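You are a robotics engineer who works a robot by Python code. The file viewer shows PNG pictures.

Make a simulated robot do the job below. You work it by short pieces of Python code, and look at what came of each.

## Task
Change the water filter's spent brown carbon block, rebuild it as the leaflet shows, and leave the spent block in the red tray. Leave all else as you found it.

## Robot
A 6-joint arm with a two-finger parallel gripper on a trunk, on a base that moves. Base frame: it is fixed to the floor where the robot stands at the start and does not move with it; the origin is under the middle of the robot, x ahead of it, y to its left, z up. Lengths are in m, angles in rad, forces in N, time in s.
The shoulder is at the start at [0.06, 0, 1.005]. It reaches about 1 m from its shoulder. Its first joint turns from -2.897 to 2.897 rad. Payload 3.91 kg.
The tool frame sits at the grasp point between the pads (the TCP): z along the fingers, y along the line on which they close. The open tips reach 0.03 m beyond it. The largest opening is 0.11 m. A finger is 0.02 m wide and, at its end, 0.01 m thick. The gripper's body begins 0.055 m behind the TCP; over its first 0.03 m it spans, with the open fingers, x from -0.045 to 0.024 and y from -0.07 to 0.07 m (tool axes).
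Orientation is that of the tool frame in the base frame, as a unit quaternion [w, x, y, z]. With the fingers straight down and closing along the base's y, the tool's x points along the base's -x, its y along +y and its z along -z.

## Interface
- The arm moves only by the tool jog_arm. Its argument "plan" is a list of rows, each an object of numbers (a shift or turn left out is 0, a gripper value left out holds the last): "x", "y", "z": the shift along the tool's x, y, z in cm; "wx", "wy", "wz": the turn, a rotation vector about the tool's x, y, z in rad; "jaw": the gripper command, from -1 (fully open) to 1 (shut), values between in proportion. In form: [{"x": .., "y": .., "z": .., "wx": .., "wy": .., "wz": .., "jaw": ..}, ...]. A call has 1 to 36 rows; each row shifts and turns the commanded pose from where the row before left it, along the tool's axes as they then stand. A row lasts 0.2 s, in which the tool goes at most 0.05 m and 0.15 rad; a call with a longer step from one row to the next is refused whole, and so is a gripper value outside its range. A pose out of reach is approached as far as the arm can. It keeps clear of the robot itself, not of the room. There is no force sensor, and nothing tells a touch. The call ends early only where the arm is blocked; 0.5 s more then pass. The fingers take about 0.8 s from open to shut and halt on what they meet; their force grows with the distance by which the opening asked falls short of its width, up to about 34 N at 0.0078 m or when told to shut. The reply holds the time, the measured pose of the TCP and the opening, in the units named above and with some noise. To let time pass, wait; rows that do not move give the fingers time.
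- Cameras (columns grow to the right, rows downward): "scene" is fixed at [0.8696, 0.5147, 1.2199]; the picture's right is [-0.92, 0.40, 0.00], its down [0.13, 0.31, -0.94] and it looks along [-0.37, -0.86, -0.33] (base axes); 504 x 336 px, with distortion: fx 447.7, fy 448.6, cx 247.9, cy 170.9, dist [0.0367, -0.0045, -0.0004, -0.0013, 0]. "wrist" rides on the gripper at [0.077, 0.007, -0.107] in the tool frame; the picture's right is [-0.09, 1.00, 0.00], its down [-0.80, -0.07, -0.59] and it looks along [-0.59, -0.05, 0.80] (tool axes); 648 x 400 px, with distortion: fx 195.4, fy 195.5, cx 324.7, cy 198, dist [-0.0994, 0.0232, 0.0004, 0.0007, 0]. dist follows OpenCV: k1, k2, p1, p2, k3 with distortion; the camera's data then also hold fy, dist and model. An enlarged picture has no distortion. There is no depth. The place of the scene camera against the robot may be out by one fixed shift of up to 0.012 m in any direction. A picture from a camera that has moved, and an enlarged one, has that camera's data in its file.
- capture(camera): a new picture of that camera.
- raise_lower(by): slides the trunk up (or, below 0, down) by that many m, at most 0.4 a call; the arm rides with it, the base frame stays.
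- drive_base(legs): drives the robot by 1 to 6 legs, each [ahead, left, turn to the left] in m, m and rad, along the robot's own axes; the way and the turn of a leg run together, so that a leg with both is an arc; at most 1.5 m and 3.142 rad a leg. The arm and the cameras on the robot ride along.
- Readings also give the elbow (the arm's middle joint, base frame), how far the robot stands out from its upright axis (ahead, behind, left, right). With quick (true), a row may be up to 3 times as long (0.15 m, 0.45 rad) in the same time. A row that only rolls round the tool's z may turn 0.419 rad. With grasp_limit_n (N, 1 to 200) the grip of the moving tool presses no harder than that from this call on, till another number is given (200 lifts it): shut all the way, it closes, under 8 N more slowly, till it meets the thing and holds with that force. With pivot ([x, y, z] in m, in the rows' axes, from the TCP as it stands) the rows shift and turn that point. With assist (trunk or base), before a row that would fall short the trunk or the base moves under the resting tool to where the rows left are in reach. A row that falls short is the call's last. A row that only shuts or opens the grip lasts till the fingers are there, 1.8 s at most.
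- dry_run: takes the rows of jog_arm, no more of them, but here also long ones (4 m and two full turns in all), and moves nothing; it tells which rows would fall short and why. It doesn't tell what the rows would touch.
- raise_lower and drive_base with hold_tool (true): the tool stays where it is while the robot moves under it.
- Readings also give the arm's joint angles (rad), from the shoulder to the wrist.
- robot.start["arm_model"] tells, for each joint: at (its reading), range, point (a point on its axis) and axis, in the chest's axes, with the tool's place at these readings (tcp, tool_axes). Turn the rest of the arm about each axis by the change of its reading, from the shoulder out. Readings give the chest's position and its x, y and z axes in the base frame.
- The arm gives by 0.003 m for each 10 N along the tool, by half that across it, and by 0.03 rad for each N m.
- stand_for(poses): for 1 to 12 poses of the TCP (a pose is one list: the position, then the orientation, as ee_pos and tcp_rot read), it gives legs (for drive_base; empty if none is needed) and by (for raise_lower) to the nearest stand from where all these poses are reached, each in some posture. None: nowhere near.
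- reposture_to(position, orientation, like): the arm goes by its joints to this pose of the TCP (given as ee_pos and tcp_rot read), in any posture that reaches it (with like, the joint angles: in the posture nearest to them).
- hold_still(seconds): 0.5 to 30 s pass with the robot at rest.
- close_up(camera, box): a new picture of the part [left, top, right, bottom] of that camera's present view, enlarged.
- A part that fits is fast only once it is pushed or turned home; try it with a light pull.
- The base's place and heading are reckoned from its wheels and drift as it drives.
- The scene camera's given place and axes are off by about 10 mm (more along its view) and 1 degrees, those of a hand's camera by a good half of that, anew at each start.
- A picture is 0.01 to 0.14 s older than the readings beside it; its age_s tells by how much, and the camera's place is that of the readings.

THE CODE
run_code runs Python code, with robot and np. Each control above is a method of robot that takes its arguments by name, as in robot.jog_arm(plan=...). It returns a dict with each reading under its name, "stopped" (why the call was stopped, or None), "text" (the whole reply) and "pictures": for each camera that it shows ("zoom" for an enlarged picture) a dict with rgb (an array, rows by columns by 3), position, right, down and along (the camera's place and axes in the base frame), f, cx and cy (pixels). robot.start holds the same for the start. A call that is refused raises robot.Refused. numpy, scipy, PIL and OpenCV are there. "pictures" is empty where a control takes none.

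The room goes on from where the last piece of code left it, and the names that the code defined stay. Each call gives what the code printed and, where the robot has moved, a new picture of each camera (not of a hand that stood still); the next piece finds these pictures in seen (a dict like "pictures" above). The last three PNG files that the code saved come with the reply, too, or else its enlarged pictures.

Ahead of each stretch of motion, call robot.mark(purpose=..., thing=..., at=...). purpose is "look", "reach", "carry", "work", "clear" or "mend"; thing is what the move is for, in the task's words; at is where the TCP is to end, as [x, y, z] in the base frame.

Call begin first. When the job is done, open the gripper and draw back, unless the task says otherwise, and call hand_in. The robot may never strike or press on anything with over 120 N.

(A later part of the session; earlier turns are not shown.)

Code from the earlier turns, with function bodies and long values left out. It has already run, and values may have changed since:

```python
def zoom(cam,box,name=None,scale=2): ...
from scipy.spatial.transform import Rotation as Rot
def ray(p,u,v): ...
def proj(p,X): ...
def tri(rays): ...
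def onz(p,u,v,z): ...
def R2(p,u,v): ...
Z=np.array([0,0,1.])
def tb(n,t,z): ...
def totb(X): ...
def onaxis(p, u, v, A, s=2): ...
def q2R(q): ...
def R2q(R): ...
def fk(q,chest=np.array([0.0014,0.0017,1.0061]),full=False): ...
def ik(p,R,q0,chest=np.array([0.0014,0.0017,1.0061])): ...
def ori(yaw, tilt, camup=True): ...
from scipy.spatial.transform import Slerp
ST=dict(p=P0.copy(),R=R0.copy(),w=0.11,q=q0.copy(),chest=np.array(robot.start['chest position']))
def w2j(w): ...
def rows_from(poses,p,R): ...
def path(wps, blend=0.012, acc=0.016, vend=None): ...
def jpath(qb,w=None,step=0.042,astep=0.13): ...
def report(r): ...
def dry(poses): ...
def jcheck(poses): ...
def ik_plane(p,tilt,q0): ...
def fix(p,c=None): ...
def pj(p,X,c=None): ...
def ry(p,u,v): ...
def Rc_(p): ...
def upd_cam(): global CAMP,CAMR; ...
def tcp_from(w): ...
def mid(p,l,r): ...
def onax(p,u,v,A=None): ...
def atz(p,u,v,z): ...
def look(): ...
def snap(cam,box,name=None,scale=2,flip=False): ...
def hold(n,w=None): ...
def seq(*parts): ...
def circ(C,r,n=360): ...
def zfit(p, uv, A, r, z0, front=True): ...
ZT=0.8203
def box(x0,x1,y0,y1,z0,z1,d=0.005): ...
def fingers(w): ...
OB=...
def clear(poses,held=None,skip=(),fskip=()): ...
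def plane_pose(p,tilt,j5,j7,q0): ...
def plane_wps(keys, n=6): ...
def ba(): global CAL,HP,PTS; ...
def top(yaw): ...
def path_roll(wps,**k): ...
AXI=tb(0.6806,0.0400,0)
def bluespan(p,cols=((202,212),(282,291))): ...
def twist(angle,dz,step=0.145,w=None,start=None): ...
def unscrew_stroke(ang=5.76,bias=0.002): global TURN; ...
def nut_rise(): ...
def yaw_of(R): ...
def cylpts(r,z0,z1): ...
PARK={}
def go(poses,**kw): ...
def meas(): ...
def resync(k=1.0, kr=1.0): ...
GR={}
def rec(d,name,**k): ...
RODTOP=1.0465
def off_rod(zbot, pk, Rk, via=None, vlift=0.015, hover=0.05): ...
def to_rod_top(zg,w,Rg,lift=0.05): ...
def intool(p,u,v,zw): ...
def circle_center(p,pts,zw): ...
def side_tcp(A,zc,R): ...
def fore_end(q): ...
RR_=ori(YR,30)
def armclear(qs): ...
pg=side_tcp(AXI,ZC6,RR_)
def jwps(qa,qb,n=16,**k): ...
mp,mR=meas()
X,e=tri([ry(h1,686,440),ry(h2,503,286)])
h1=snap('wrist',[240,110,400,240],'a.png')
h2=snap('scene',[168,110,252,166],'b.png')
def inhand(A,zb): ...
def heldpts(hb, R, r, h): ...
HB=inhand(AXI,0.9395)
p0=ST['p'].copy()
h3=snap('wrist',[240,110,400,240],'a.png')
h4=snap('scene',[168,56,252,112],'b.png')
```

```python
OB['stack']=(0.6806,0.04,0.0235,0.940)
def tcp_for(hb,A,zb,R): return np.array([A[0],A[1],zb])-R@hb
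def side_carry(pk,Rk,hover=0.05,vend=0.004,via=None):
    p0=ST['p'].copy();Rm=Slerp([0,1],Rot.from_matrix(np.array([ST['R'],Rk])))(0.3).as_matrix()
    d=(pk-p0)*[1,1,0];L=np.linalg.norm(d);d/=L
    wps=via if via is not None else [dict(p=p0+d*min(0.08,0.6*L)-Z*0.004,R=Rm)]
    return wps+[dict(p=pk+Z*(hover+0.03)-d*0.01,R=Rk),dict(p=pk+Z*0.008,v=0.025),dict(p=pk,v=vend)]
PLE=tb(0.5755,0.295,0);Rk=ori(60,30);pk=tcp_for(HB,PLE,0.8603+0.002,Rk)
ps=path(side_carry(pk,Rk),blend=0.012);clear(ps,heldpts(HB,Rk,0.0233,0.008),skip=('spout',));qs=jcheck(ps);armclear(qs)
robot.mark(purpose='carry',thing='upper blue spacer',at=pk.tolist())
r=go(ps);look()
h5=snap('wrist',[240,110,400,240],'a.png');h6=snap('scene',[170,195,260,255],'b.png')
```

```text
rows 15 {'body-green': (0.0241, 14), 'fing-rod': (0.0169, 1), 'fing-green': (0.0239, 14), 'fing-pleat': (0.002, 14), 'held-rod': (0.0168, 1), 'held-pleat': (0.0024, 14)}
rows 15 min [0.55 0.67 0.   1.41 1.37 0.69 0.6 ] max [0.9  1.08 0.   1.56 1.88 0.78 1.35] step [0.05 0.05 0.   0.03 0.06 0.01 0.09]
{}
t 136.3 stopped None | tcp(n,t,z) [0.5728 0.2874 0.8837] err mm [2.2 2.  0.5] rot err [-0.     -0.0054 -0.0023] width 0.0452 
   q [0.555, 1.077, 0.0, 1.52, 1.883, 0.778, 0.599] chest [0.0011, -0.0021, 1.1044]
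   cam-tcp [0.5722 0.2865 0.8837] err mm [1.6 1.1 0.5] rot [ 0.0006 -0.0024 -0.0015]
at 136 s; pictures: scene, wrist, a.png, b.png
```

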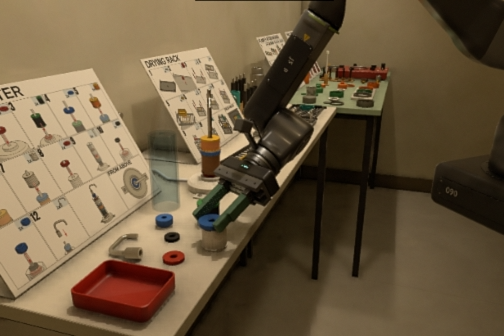

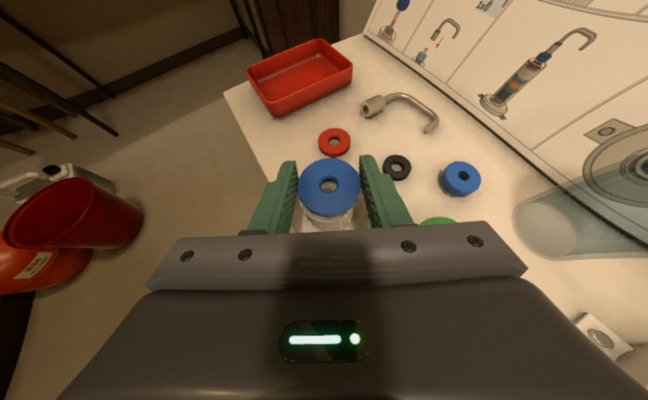

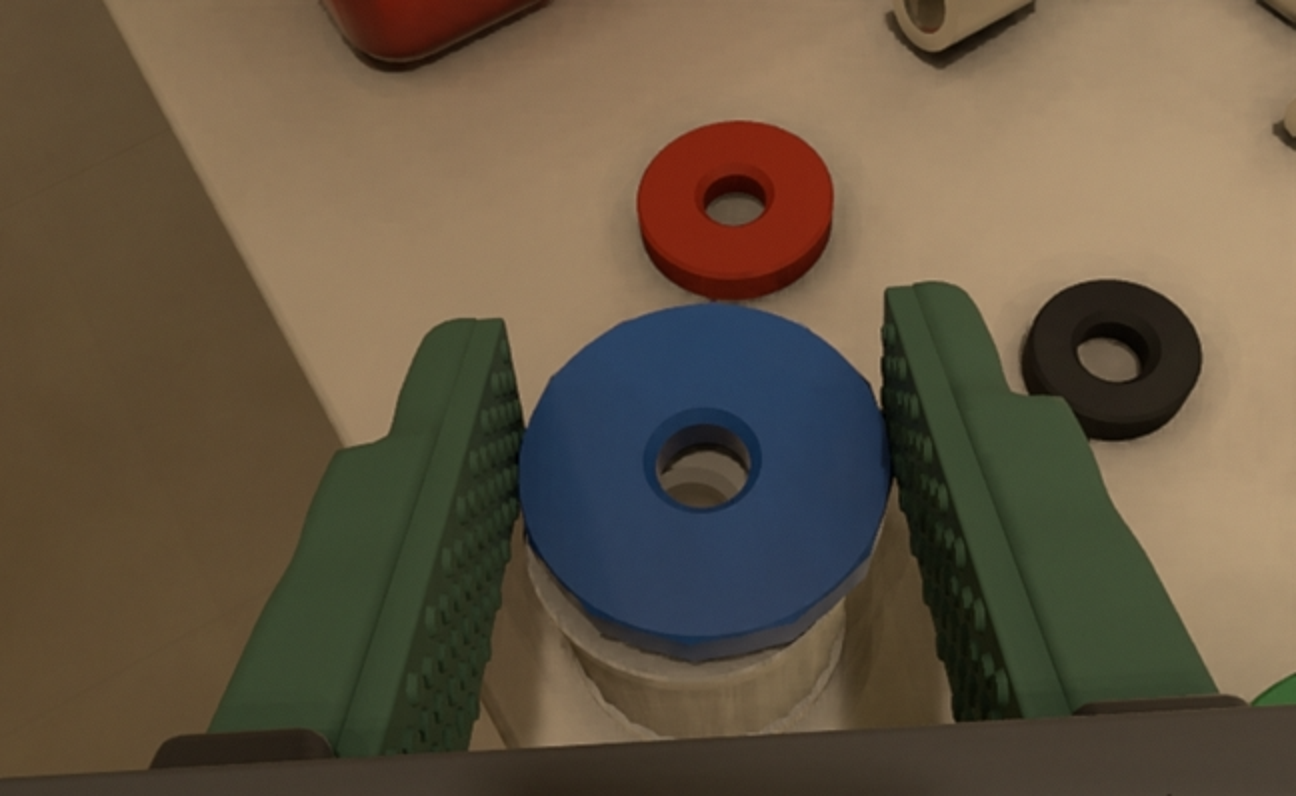

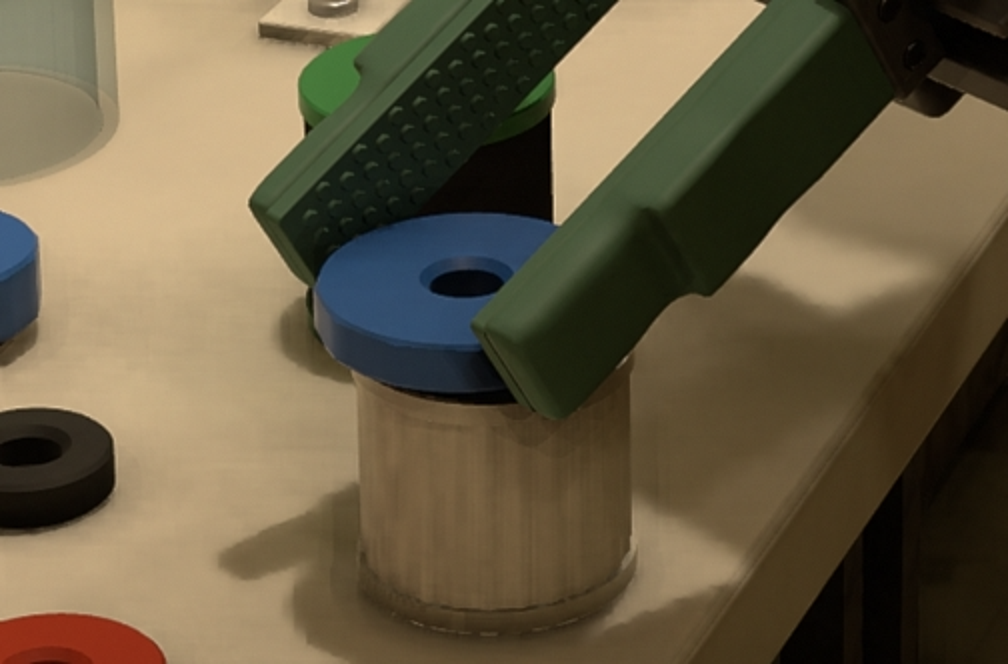

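```python
X,e=tri([ry(h5,702,460),ry(h6,467,277)]);print('ring top',totb(X),e,h5['tR'].T@(X-h5['tp']))
print('pleat',totb(atz(PARK['pleat']['img'],718,405,0.8603)),totb(atz(h5,688,517,0.8603)))
C,r_=circle_center(h6,[(355,575),(637,565),(497,633),(400,617),(600,612)],ZT);print(totb(C),r_)
C2,r_=circle_center(h5,[(528,560),(590,645),(700,678),(800,652),(843,605)],0.8595);print(totb(C2),r_)
```

```text
ring top [0.57863423 0.29672429 0.87002916] [np.float64(4.32069265854687e-05), np.float64(4.3206926585341636e-05)] [-0.00588196  0.00042382  0.01728129]
pleat [0.57535491 0.29434841 0.8603    ] [0.57493251 0.29535265 0.8603    ]
[0.57494429 0.29554785 0.8203    ] 0.02229621314022768
[0.57679874 0.29589799 0.8595    ] 0.022994553591504714
at 136 s; pictures: none, as the robot has not moved
```

```python
p0=ST['p'].copy();d=tb(-0.0030,-0.0012,0)
r=go(seq([(p0+d,None,None),(p0+d-Z*0.0018,None,None)],hold(1),hold(1,0.064)));look()
h5=snap('wrist',[240,110,400,240],'a.png');h6=snap('scene',[170,195,260,255],'b.png');rec(PARK,'blue6',img=h5,simg=h6)
```

```text
t 137.6 stopped None | tcp(n,t,z) [0.568  0.2861 0.8818] err mm [0.4 1.9 0.4] rot err [ 0.0017 -0.0032 -0.003 ] width 0.0642 
   q [0.555, 1.08, 0.0, 1.529, 1.894, 0.782, 0.585] chest [0.001, -0.0021, 1.1044]
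   cam-tcp [0.5693 0.2855 0.8819] err mm [1.7 1.2 0.4] rot [-0.0011 -0.0024 -0.0007]
at 138 s; pictures: scene, wrist, a.png, b.png
```

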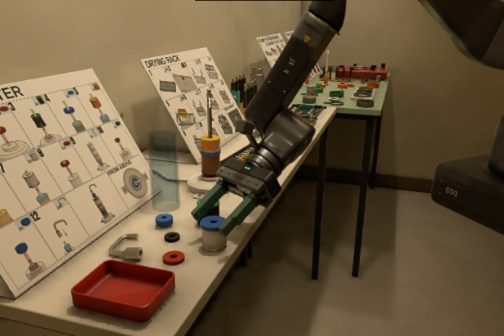

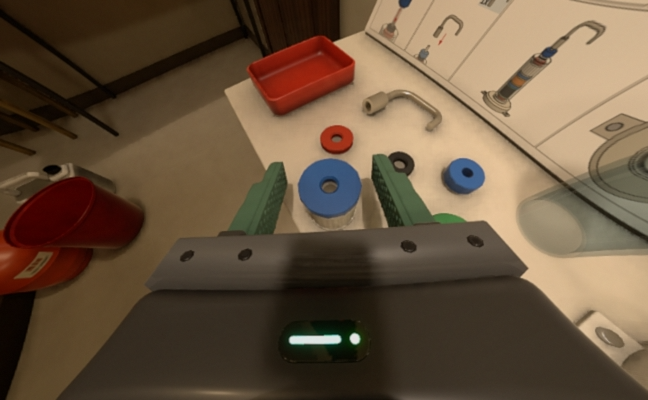

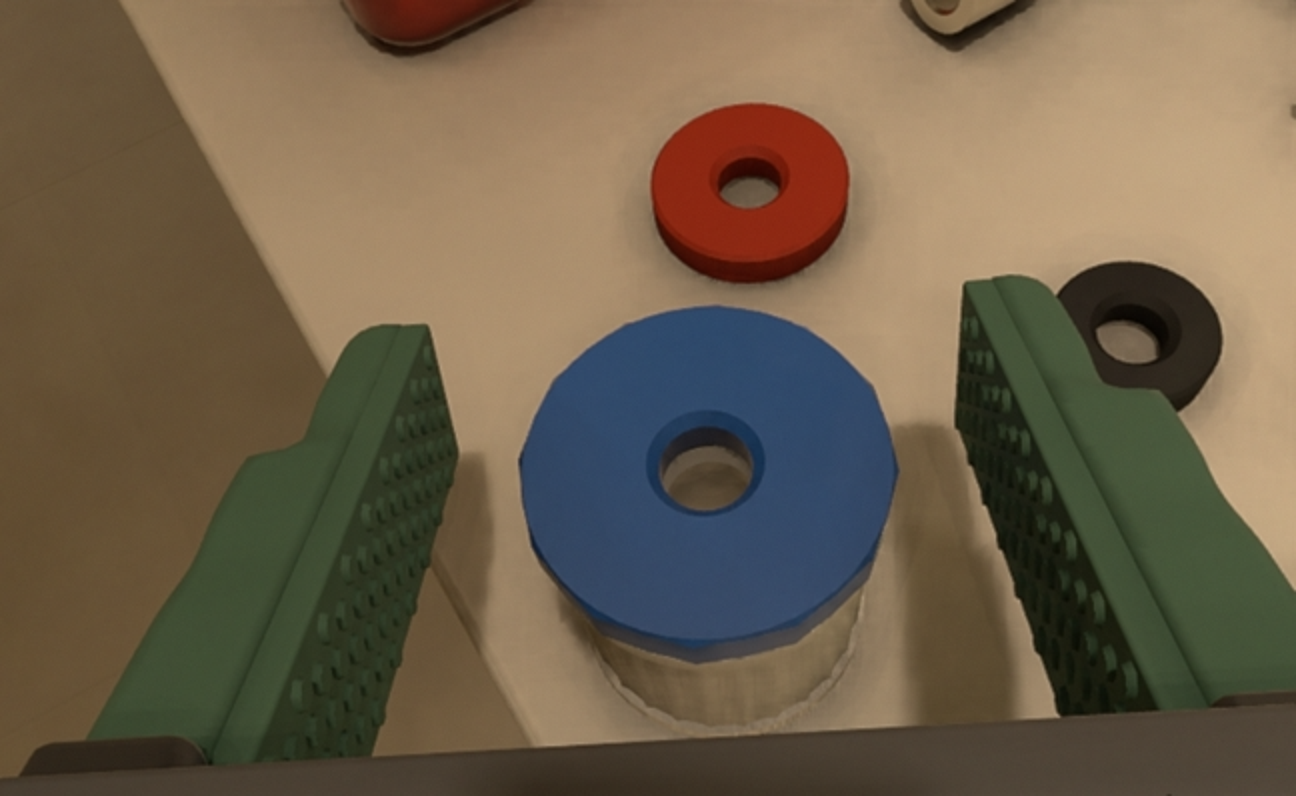

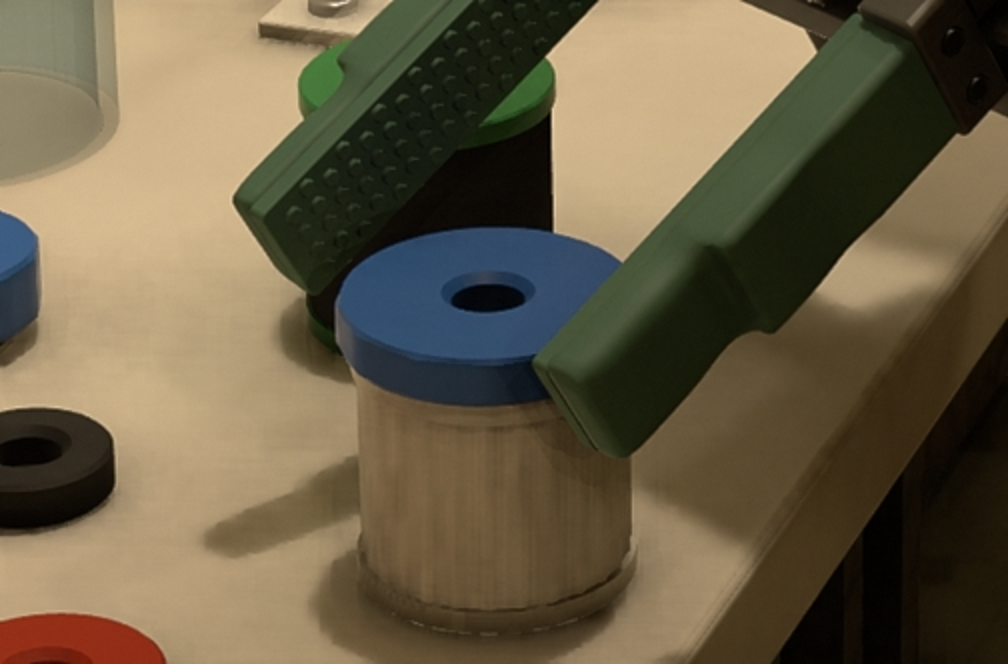

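```python
OB['pleat']=(0.5755,0.295,0.0235,0.8685)
def to_rod_side(zc,w=0.064,lift=0.04,via=None):
    p0=ST['p'].copy();pg=side_tcp(AXI,zc,RR_)
    wps=[dict(p=p0+Z*lift-ST['R'][:,2]*0.01,v=0.025)]
    if via is not None: wps+=via
    return wps+[dict(p=pg-RR_[:,2]*0.095,R=RR_,w=w),dict(p=pg-RR_[:,2]*0.012,v=0.02),dict(p=pg,v=0.008)],pg
wps,pg=to_rod_side(0.9325,via=[dict(p=tb(0.565,0.2,0.97),R=ori(53,30))])
ps=path(wps,blend=0.012);clear(ps,skip=('spout',));qs=jcheck(ps);armclear(qs)
robot.mark(purpose='reach',thing='orange cartridge',at=pg.tolist())
r=go(ps);look()
i1=snap('wrist',[240,110,400,240],'a.png');i2=snap('scene',[168,110,252,166],'b.png')
```

```text
rows 17 {'body-green': (0.0258, 0), 'fing-rod': (0.0268, 16), 'fing-stack': (0.0085, 14), 'fing-green': (0.019, 0), 'fing-pleat': (0.007, 0)}
rows 17 min [0.56 0.82 0.   1.42 1.61 0.71 0.6 ] max [1.07 1.06 0.   1.66 1.88 0.8  0.89] step [0.07 0.06 0.   0.04 0.04 0.02 0.05]
{}
t 141.4 stopped None | tcp(n,t,z) [0.668  0.0337 0.9403] err mm [-2.   1.2  0.3] rot err [-0.0013 -0.0036 -0.001 ] width 0.0642 
   q [0.958, 0.979, 0.0, 1.419, 1.709, 0.714, 0.876] chest [0.0007, -0.0024, 1.1048]
   cam-tcp [0.6697 0.0338 0.9405] err mm [-0.3  1.3  0.5] rot [ 0.0021 -0.0054 -0.0029]
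at 141 s; pictures: scene, wrist, a.png, b.png
```

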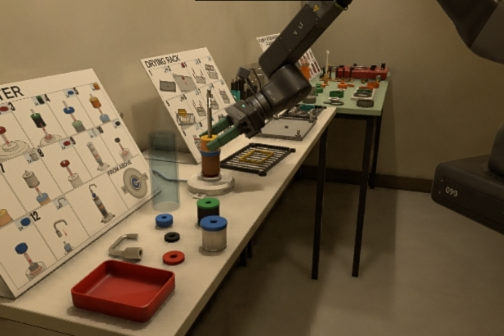

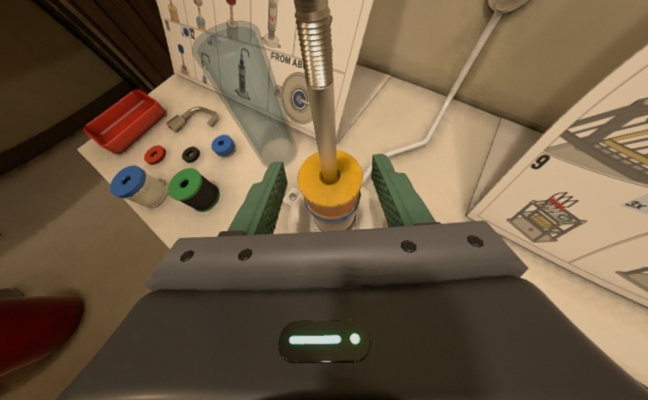

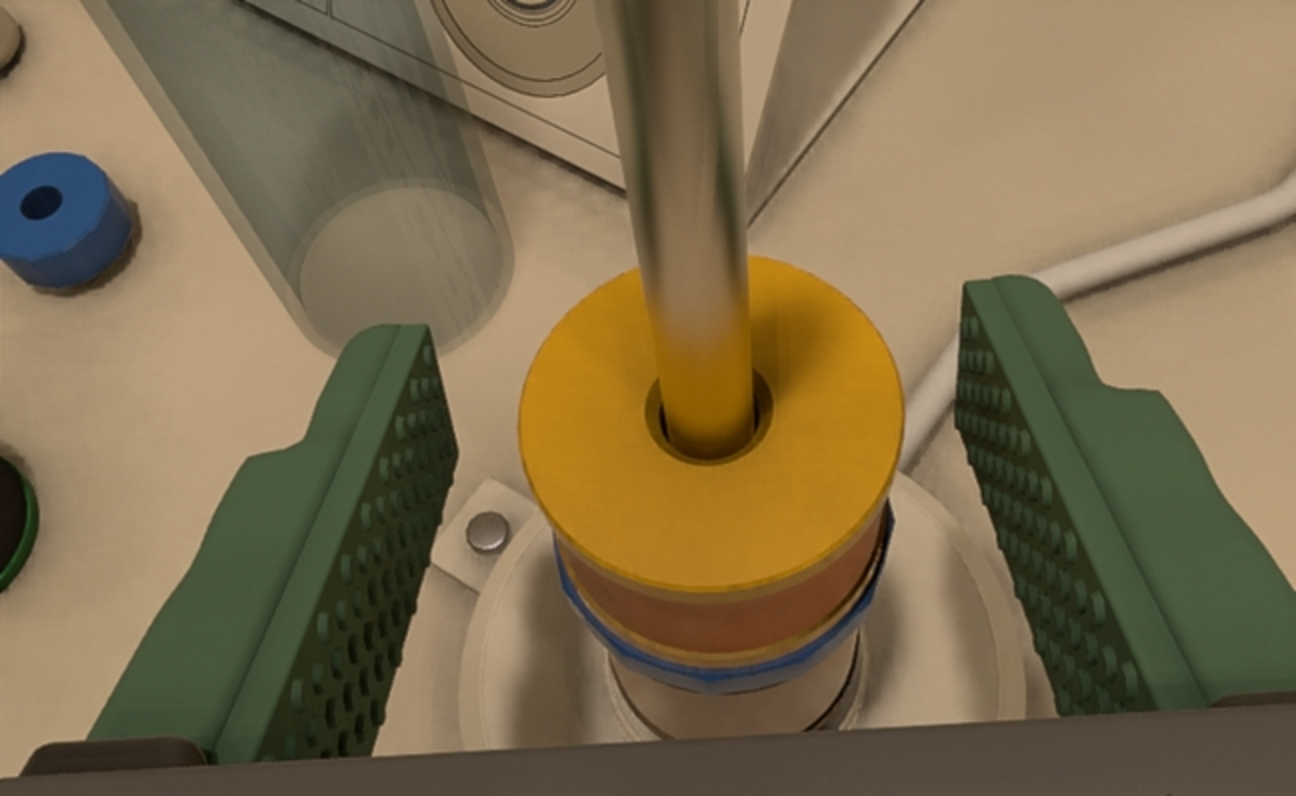

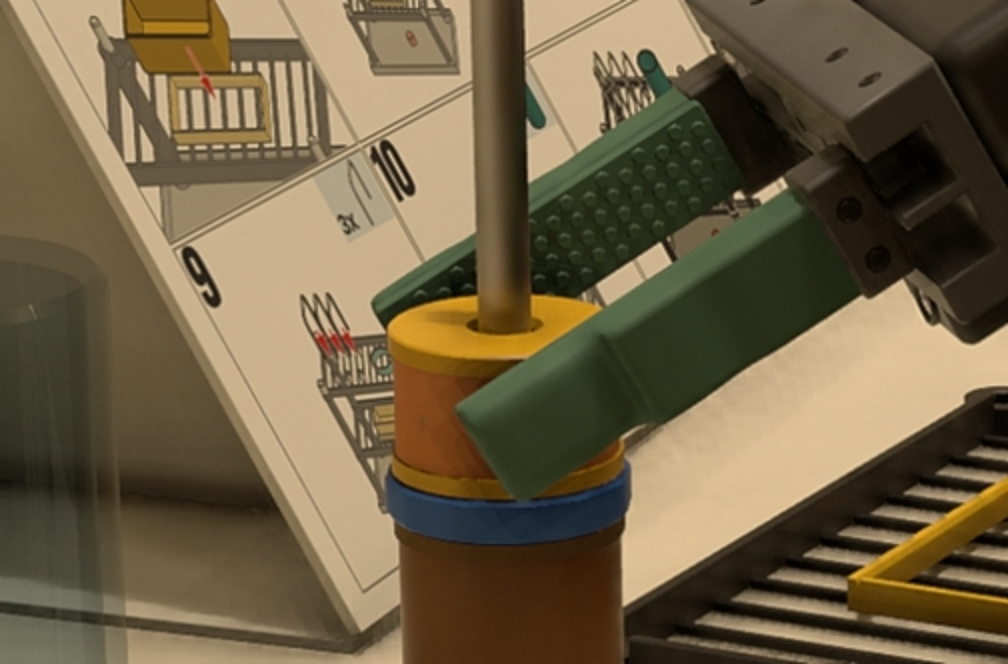

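```python
r=go(seq([(ST['p']-RR_[:,1]*-0.0004,None,0.06)],hold(1,0.0)),grasp_limit_n=25);look()
i1=snap('wrist',[240,110,400,240],'a.png');i2=snap('scene',[168,110,252,166]);HB=inhand(AXI,0.9115);print(HB);rec(GR,'orange',img=i1,simg=i2,hb=HB)
assert 0.041<ST['mw']<0.045
OB['stack']=(0.6806,0.04,0.0235,0.9115)
ORA=tb(0.57,0.055,0);Rk=ori(38,30);pk=tcp_for(HB,ORA,ZT+0.0005,Rk);p0=ST['p'].copy();up=RODTOP-0.9115
d=(pk-p0)*[1,1,0];d/=np.linalg.norm(d)
wps=[dict(p=p0+Z*0.008,v=0.005),dict(p=p0+Z*(up+0.008),v=0.014),dict(p=p0+Z*(up+0.028),v=0.025),dict(p=p0+Z*(up+0.024)+d*0.065),dict(p=pk*[1,1,0]+Z*1.0,R=Rk),dict(p=pk+Z*0.008,v=0.03),dict(p=pk,v=0.004)]
ps=path(wps,blend=0.008);clear(ps,heldpts(HB,Rk,0.022,0.028),skip=('spout',));qs=jcheck(ps);armclear(qs)
```

```text
t 144.0 stopped None | tcp(n,t,z) [0.6705 0.0328 0.9409] err mm [0.3 0.6 0.9] rot err [-0.0015 -0.0073 -0.0048] width 0.0425 
   q [0.958, 0.979, 0.0, 1.421, 1.714, 0.712, 0.869] chest [0.0007, -0.0027, 1.1048]
   cam-tcp [0.6694 0.0336 0.9397] err mm [-0.8  1.4 -0.3] rot [-0.0011 -0.0065 -0.0034]
[-0.01876018  0.00035429  0.02521644]
rows 25 {'body-table': (0.0223, 24), 'fing-rod': (0.0156, 0), 'fing-stack': (0.0063, 0), 'fing-base': (0.022, 24), 'fing-table': (0.0057, 24), 'held-rod': (0.0158, 10), 'held-stack': (0.0012, 0), 'held-table': (0.0005, 24)}
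rows 25 min [0.91 0.59 0.   1.41 1.34 0.69 0.36] max [1.04 1.14 0.   1.73 1.95 0.89 1.39] step [0.03 0.08 0.   0.1  0.1  0.04 0.17]
{}
at 144 s; pictures: scene, wrist, a.png
```

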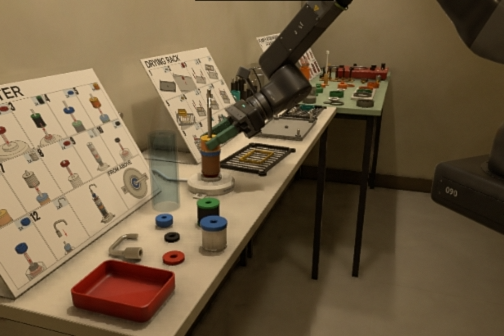

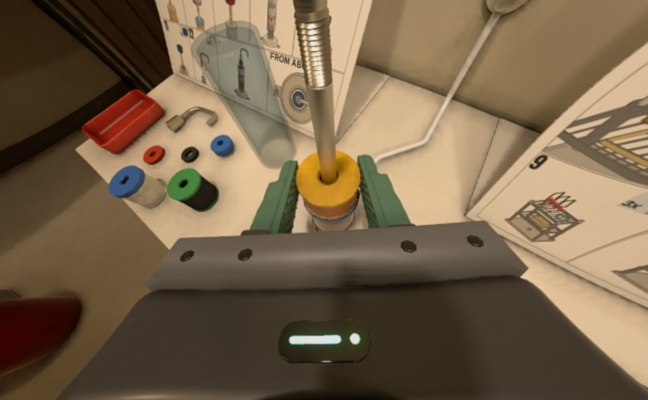

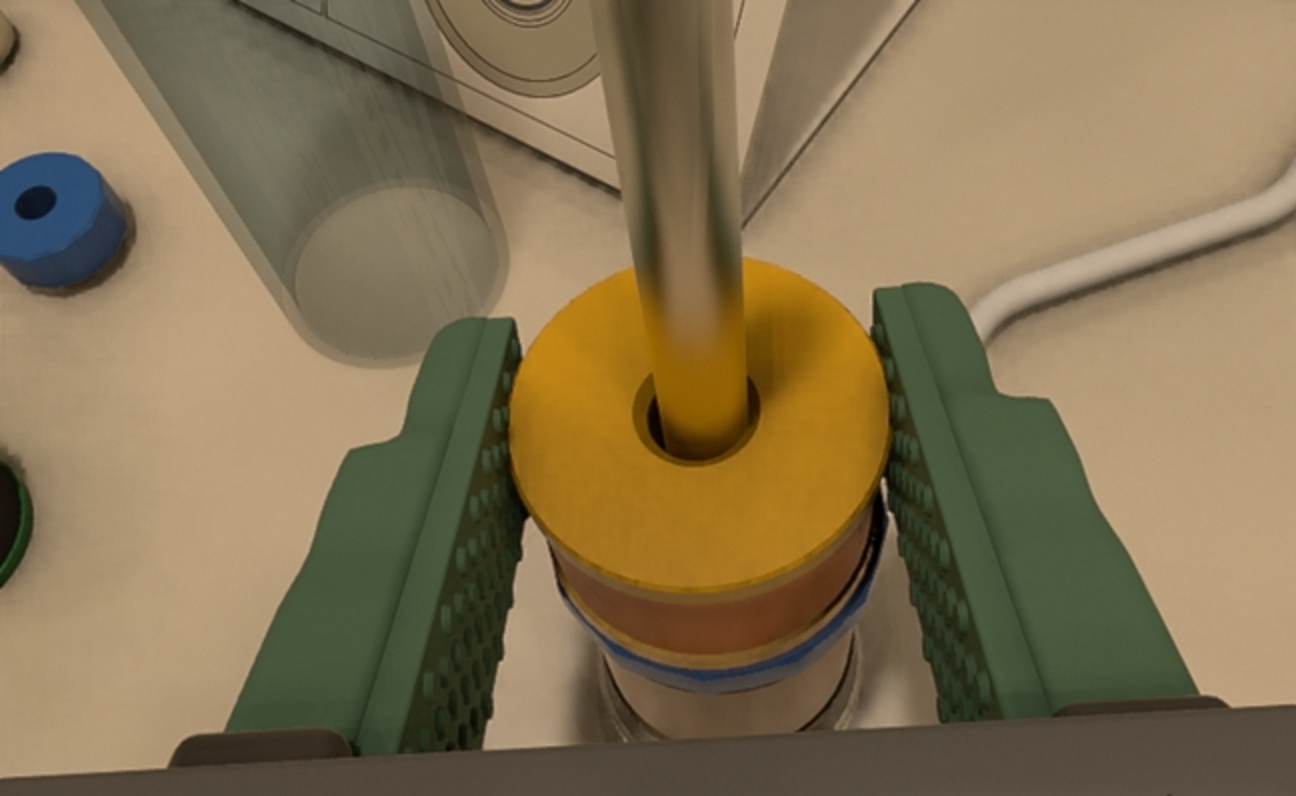

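```python
for k,f in zip(wps[:3],(0.001,0.0018,0.0018)):k['p']=k['p']+RR_[:,1]*f
ps=path(wps,blend=0.008)
robot.mark(purpose='carry',thing='orange cartridge',at=pk.tolist())
r=go(ps);look()
i3=snap('wrist',[240,110,400,240],'a.png');i4=snap('scene',[205,160,295,220],'b.png')
```

```text
t 149.3 stopped None | tcp(n,t,z) [0.5611 0.0502 0.8505] err mm [1.1 2.6 0.8] rot err [ 0.0033 -0.0044  0.0015] width 0.0425 
   q [1.04, 1.141, 0.0, 1.663, 1.957, 0.892, 0.356] chest [0.0004, -0.0025, 1.1048]
   cam-tcp [0.5593 0.0497 0.8517] err mm [-0.6  2.1  2. ] rot [ 0.0021 -0.0043 -0.0024]
at 149 s; pictures: scene, wrist, a.png, b.png
```

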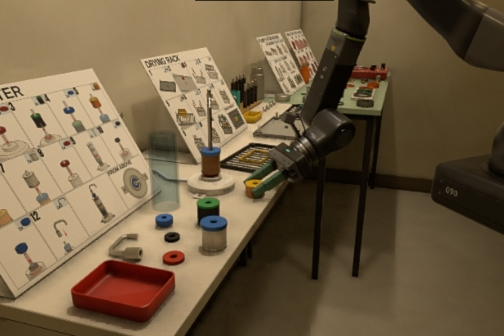

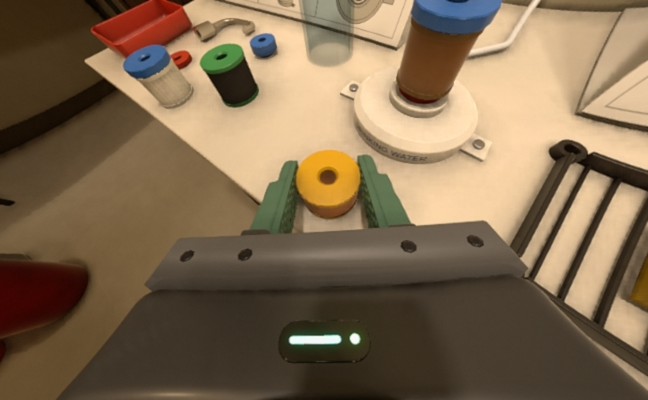

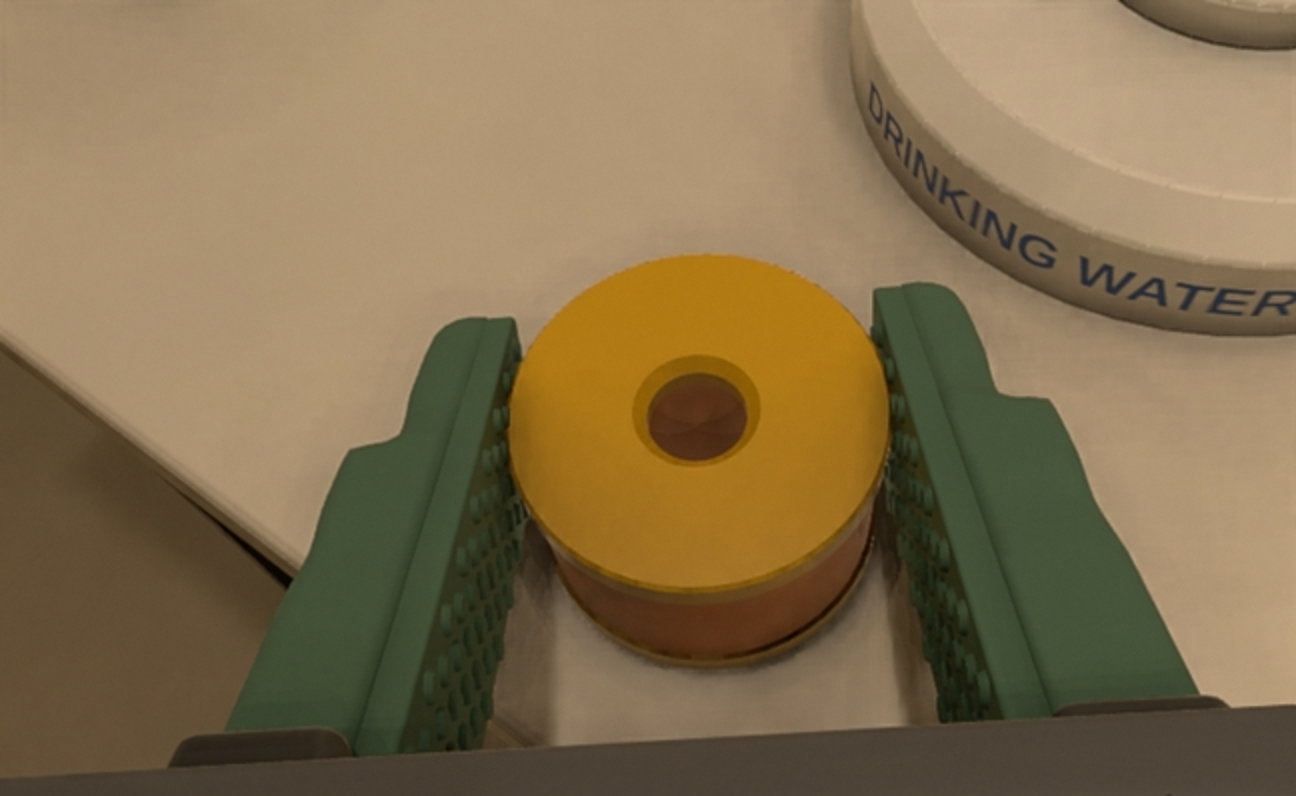

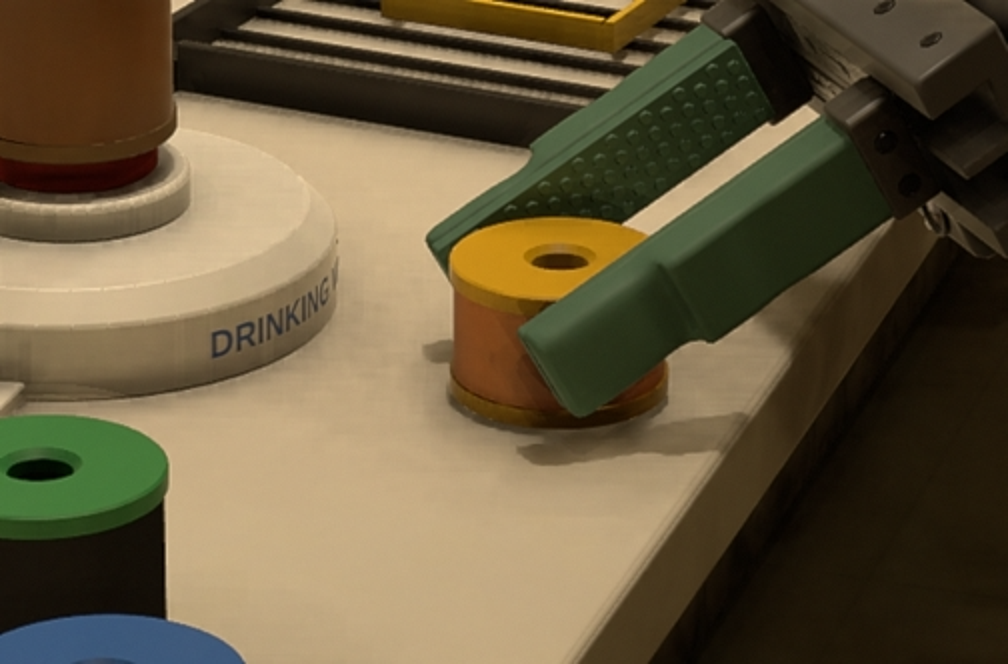

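```python
X,e=tri([ry(i3,696,410),ry(i4,558,257)]);print('orange top',totb(X),e)
dz=np.clip(X[2]-0.028-ZT,0.0005,0.002)
r=go(seq([(ST['p']-Z*dz,None,None)],hold(1),hold(1,0.062)));look()
i3=snap('wrist',[240,110,400,240]);i4=snap('scene',[205,160,295,220],'c.png');rec(PARK,'orange',img=i3,simg=i4)
ORA=X*[1,1,0];OB['orange']=(*totb(X)[:2],0.0222,0.8485)
wps,pg=to_rod_side(0.9163,lift=0.045)
for k in wps[1:]:k['p']=k['p']+RR_[:,1]*0.0015
ps=path(wps,blend=0.012);clear(ps,skip=('spout',));qs=jcheck(ps);armclear(qs)
robot.mark(purpose='reach',thing='lower blue spacer',at=pg.tolist())
r=go(ps);look()
j1=snap('wrist',[240,110,400,240],'a.png');j2=snap('scene',[168,125,252,181],'b.png')
```

```text
orange top [0.570016   0.05720992 0.84907592] [np.float64(0.0002565939614134105), np.float64(0.0002565939614133567)]
t 150.4 stopped None | tcp(n,t,z) [0.5599 0.0509 0.849 ] err mm [-0.   3.3  0.1] rot err [ 0.0034 -0.003  -0.0002] width 0.0618 
   q [1.04, 1.141, 0.0, 1.665, 1.958, 0.892, 0.356] chest [0.0004, -0.0024, 1.1048]
   cam-tcp [0.5595 0.0499 0.851 ] err mm [-0.5  2.3  2.1] rot [ 0.0012 -0.0031 -0.002 ]
rows 12 {'body-table': (0.0245, 0), 'fing-rod': (0.0253, 11), 'fing-stack': (0.007, 10), 'fing-base': (0.0169, 0), 'fing-orange': (0.0074, 1), 'fing-table': (0.0081, 0)}
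rows 12 min [0.96 0.88 0.   1.41 1.65 0.72 0.38] max [1.08 1.12 0.   1.7  1.94 0.88 0.85] step [0.03 0.06 0.   0.05 0.09 0.03 0.14]
{}
t 153.1 stopped None | tcp(n,t,z) [0.6715 0.0331 0.9239] err mm [0.7 1.7 0.1] rot err [ 0.002  -0.0066  0.0017] width 0.0637 
   q [0.963, 1.019, 0.0, 1.405, 1.733, 0.726, 0.836] chest [0.0008, -0.0025, 1.1048]
   cam-tcp [0.6709 0.033  0.9245] err mm [0.  1.7 0.7] rot [ 0.0011 -0.006   0.0003]
at 153 s; pictures: scene, wrist, c.png, a.png, b.png
```

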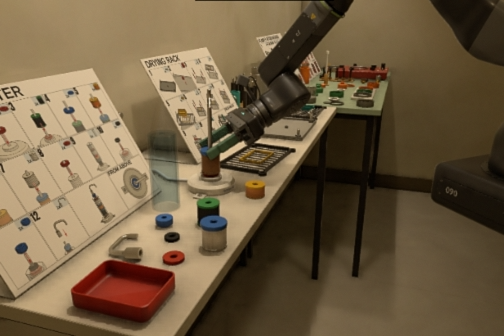

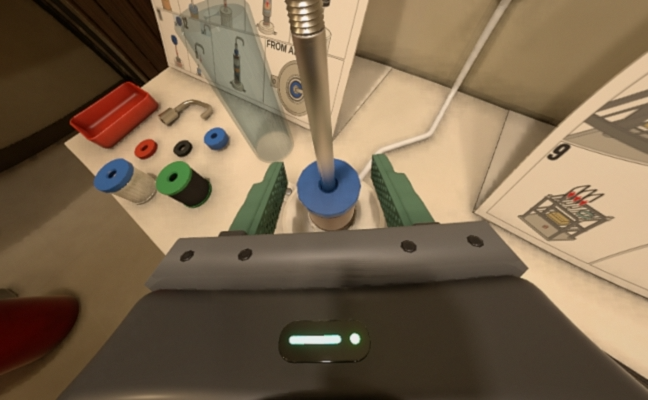

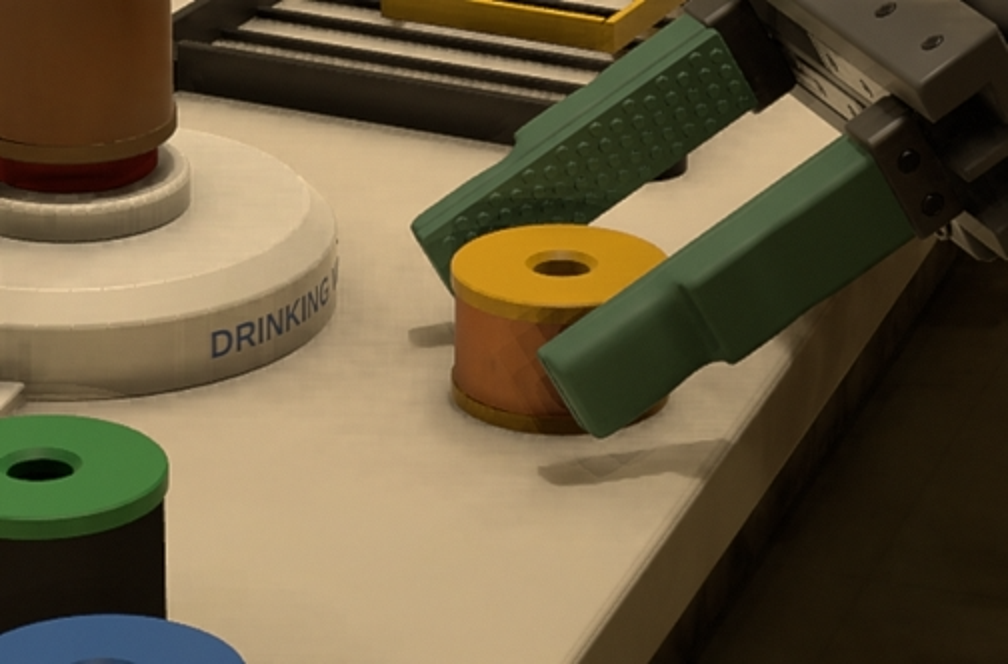

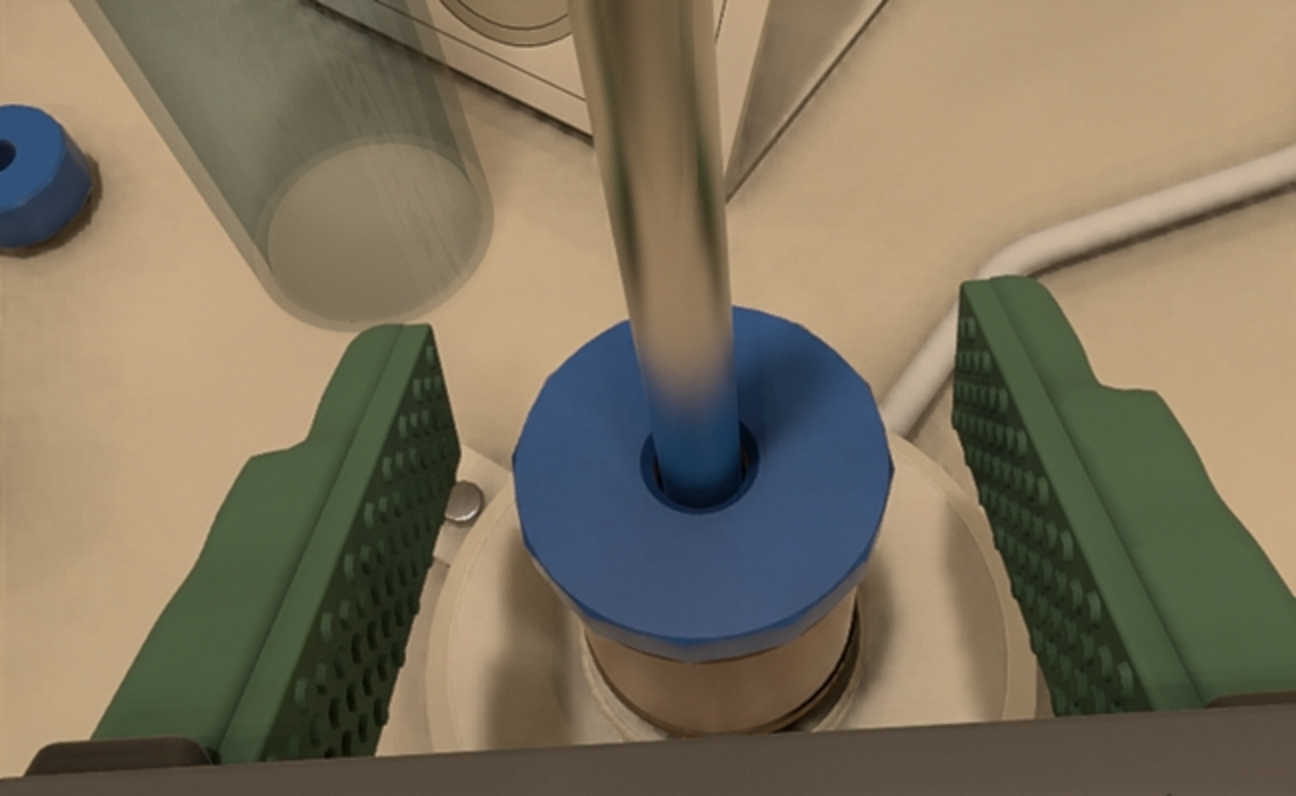

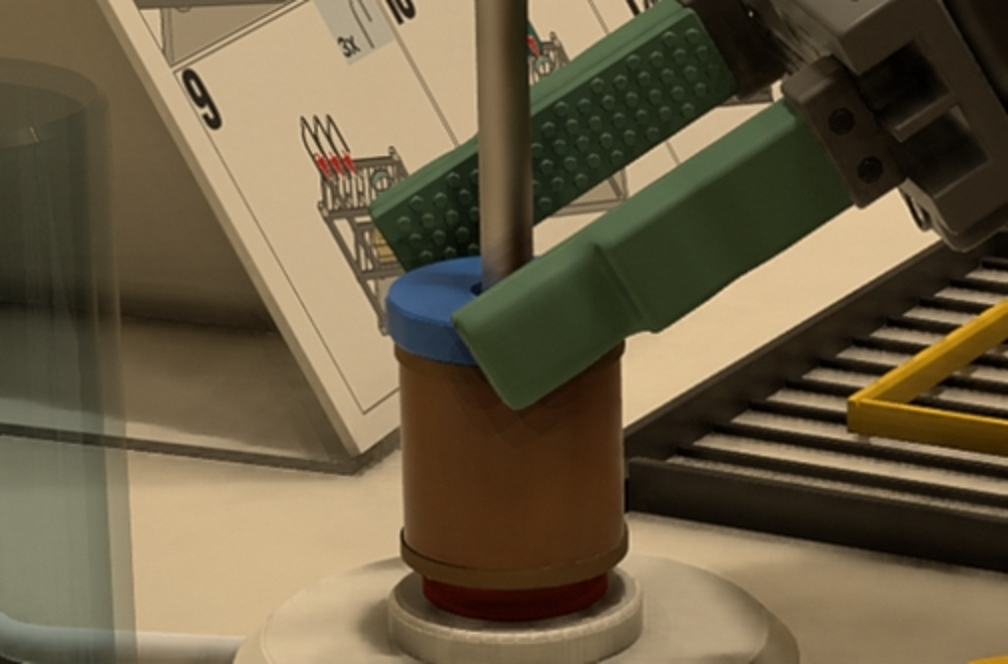

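```python
r=go(seq(hold(1,0.0)),grasp_limit_n=30);look()
j1=snap('wrist',[240,110,400,240],'a.png');j2=snap('scene',[168,125,252,181]);HB=(inhand(AXI,0.9035)+GR['blue6']['hb'])/2;HB[1]=0;print(HB);rec(GR,'blue4',img=j1,simg=j2,hb=HB)
assert 0.0442<ST['mw']<0.047
OB['stack']=(0.6806,0.04,0.0225,0.9035)
Rk=ori(38,30);pk=tcp_for(HB,ORA,0.848+0.0015,Rk)-tb(0,0.0025,0.001);p0=ST['p'].copy();up=RODTOP-0.9035
d=(pk-p0)*[1,1,0];d/=np.linalg.norm(d);sh=RR_[:,1]*0.0008
wps=[dict(p=p0+Z*0.008,v=0.005),dict(p=p0+Z*(up+0.008)+sh,v=0.014),dict(p=p0+Z*(up+0.028)+sh,v=0.025),dict(p=p0+Z*(up+0.024)+d*0.065),dict(p=pk*[1,1,0]+Z*1.0,R=Rk),dict(p=pk+Z*0.008,v=0.03),dict(p=pk,v=0.004)]
ps=path(wps,blend=0.008);clear(ps,heldpts(HB,Rk,0.0233,0.008),skip=('spout',));qs=jcheck(ps);armclear(qs)
robot.mark(purpose='carry',thing='lower blue spacer',at=pk.tolist())
r=go(ps);look()
j3=snap('wrist',[240,110,400,240],'b.png');j4=snap('scene',[205,155,295,215],'c.png')
```

```text
t 154.4 stopped None | tcp(n,t,z) [0.6716 0.0329 0.9241] err mm [0.8 1.6 0.3] rot err [0.0036 0.0002 0.0002] width 0.0454 
   q [0.962, 1.019, 0.0, 1.403, 1.726, 0.723, 0.848] chest [0.0006, -0.0025, 1.1048]
   cam-tcp [0.6714 0.0328 0.9239] err mm [0.5 1.5 0.1] rot [ 0.0031 -0.0002 -0.0017]
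[-0.01238867  0.          0.0199881 ]
rows 25 {'fing-rod': (0.0152, 11), 'fing-stack': (0.0002, 0), 'fing-base': (0.0263, 24), 'fing-orange': (-0.0009, 24), 'fing-table': (0.0253, 24), 'held-rod': (0.0151, 11), 'held-stack': (0.0011, 0), 'held-orange': (-0.0, 24), 'held-table': (0.0282, 24)}
rows 25 min [0.92 0.6  0.   1.41 1.37 0.69 0.4 ] max [1.04 1.09 0.   1.73 1.93 0.87 1.35] step [0.02 0.08 0.   0.11 0.1  0.03 0.17]
{}
t 159.8 stopped None | tcp(n,t,z) [0.5618 0.0499 0.8698] err mm [0.6 2.  0.6] rot err [ 0.0002 -0.0034  0.0005] width 0.0455 
   q [1.035, 1.091, 0.0, 1.676, 1.929, 0.876, 0.403] chest [0.0003, -0.0024, 1.1048]
   cam-tcp [0.5621 0.0498 0.8701] err mm [0.9 1.9 0.9] rot [ 0.0001 -0.0032  0.0011]
at 160 s; pictures: scene, wrist, a.png, b.png, c.png
```

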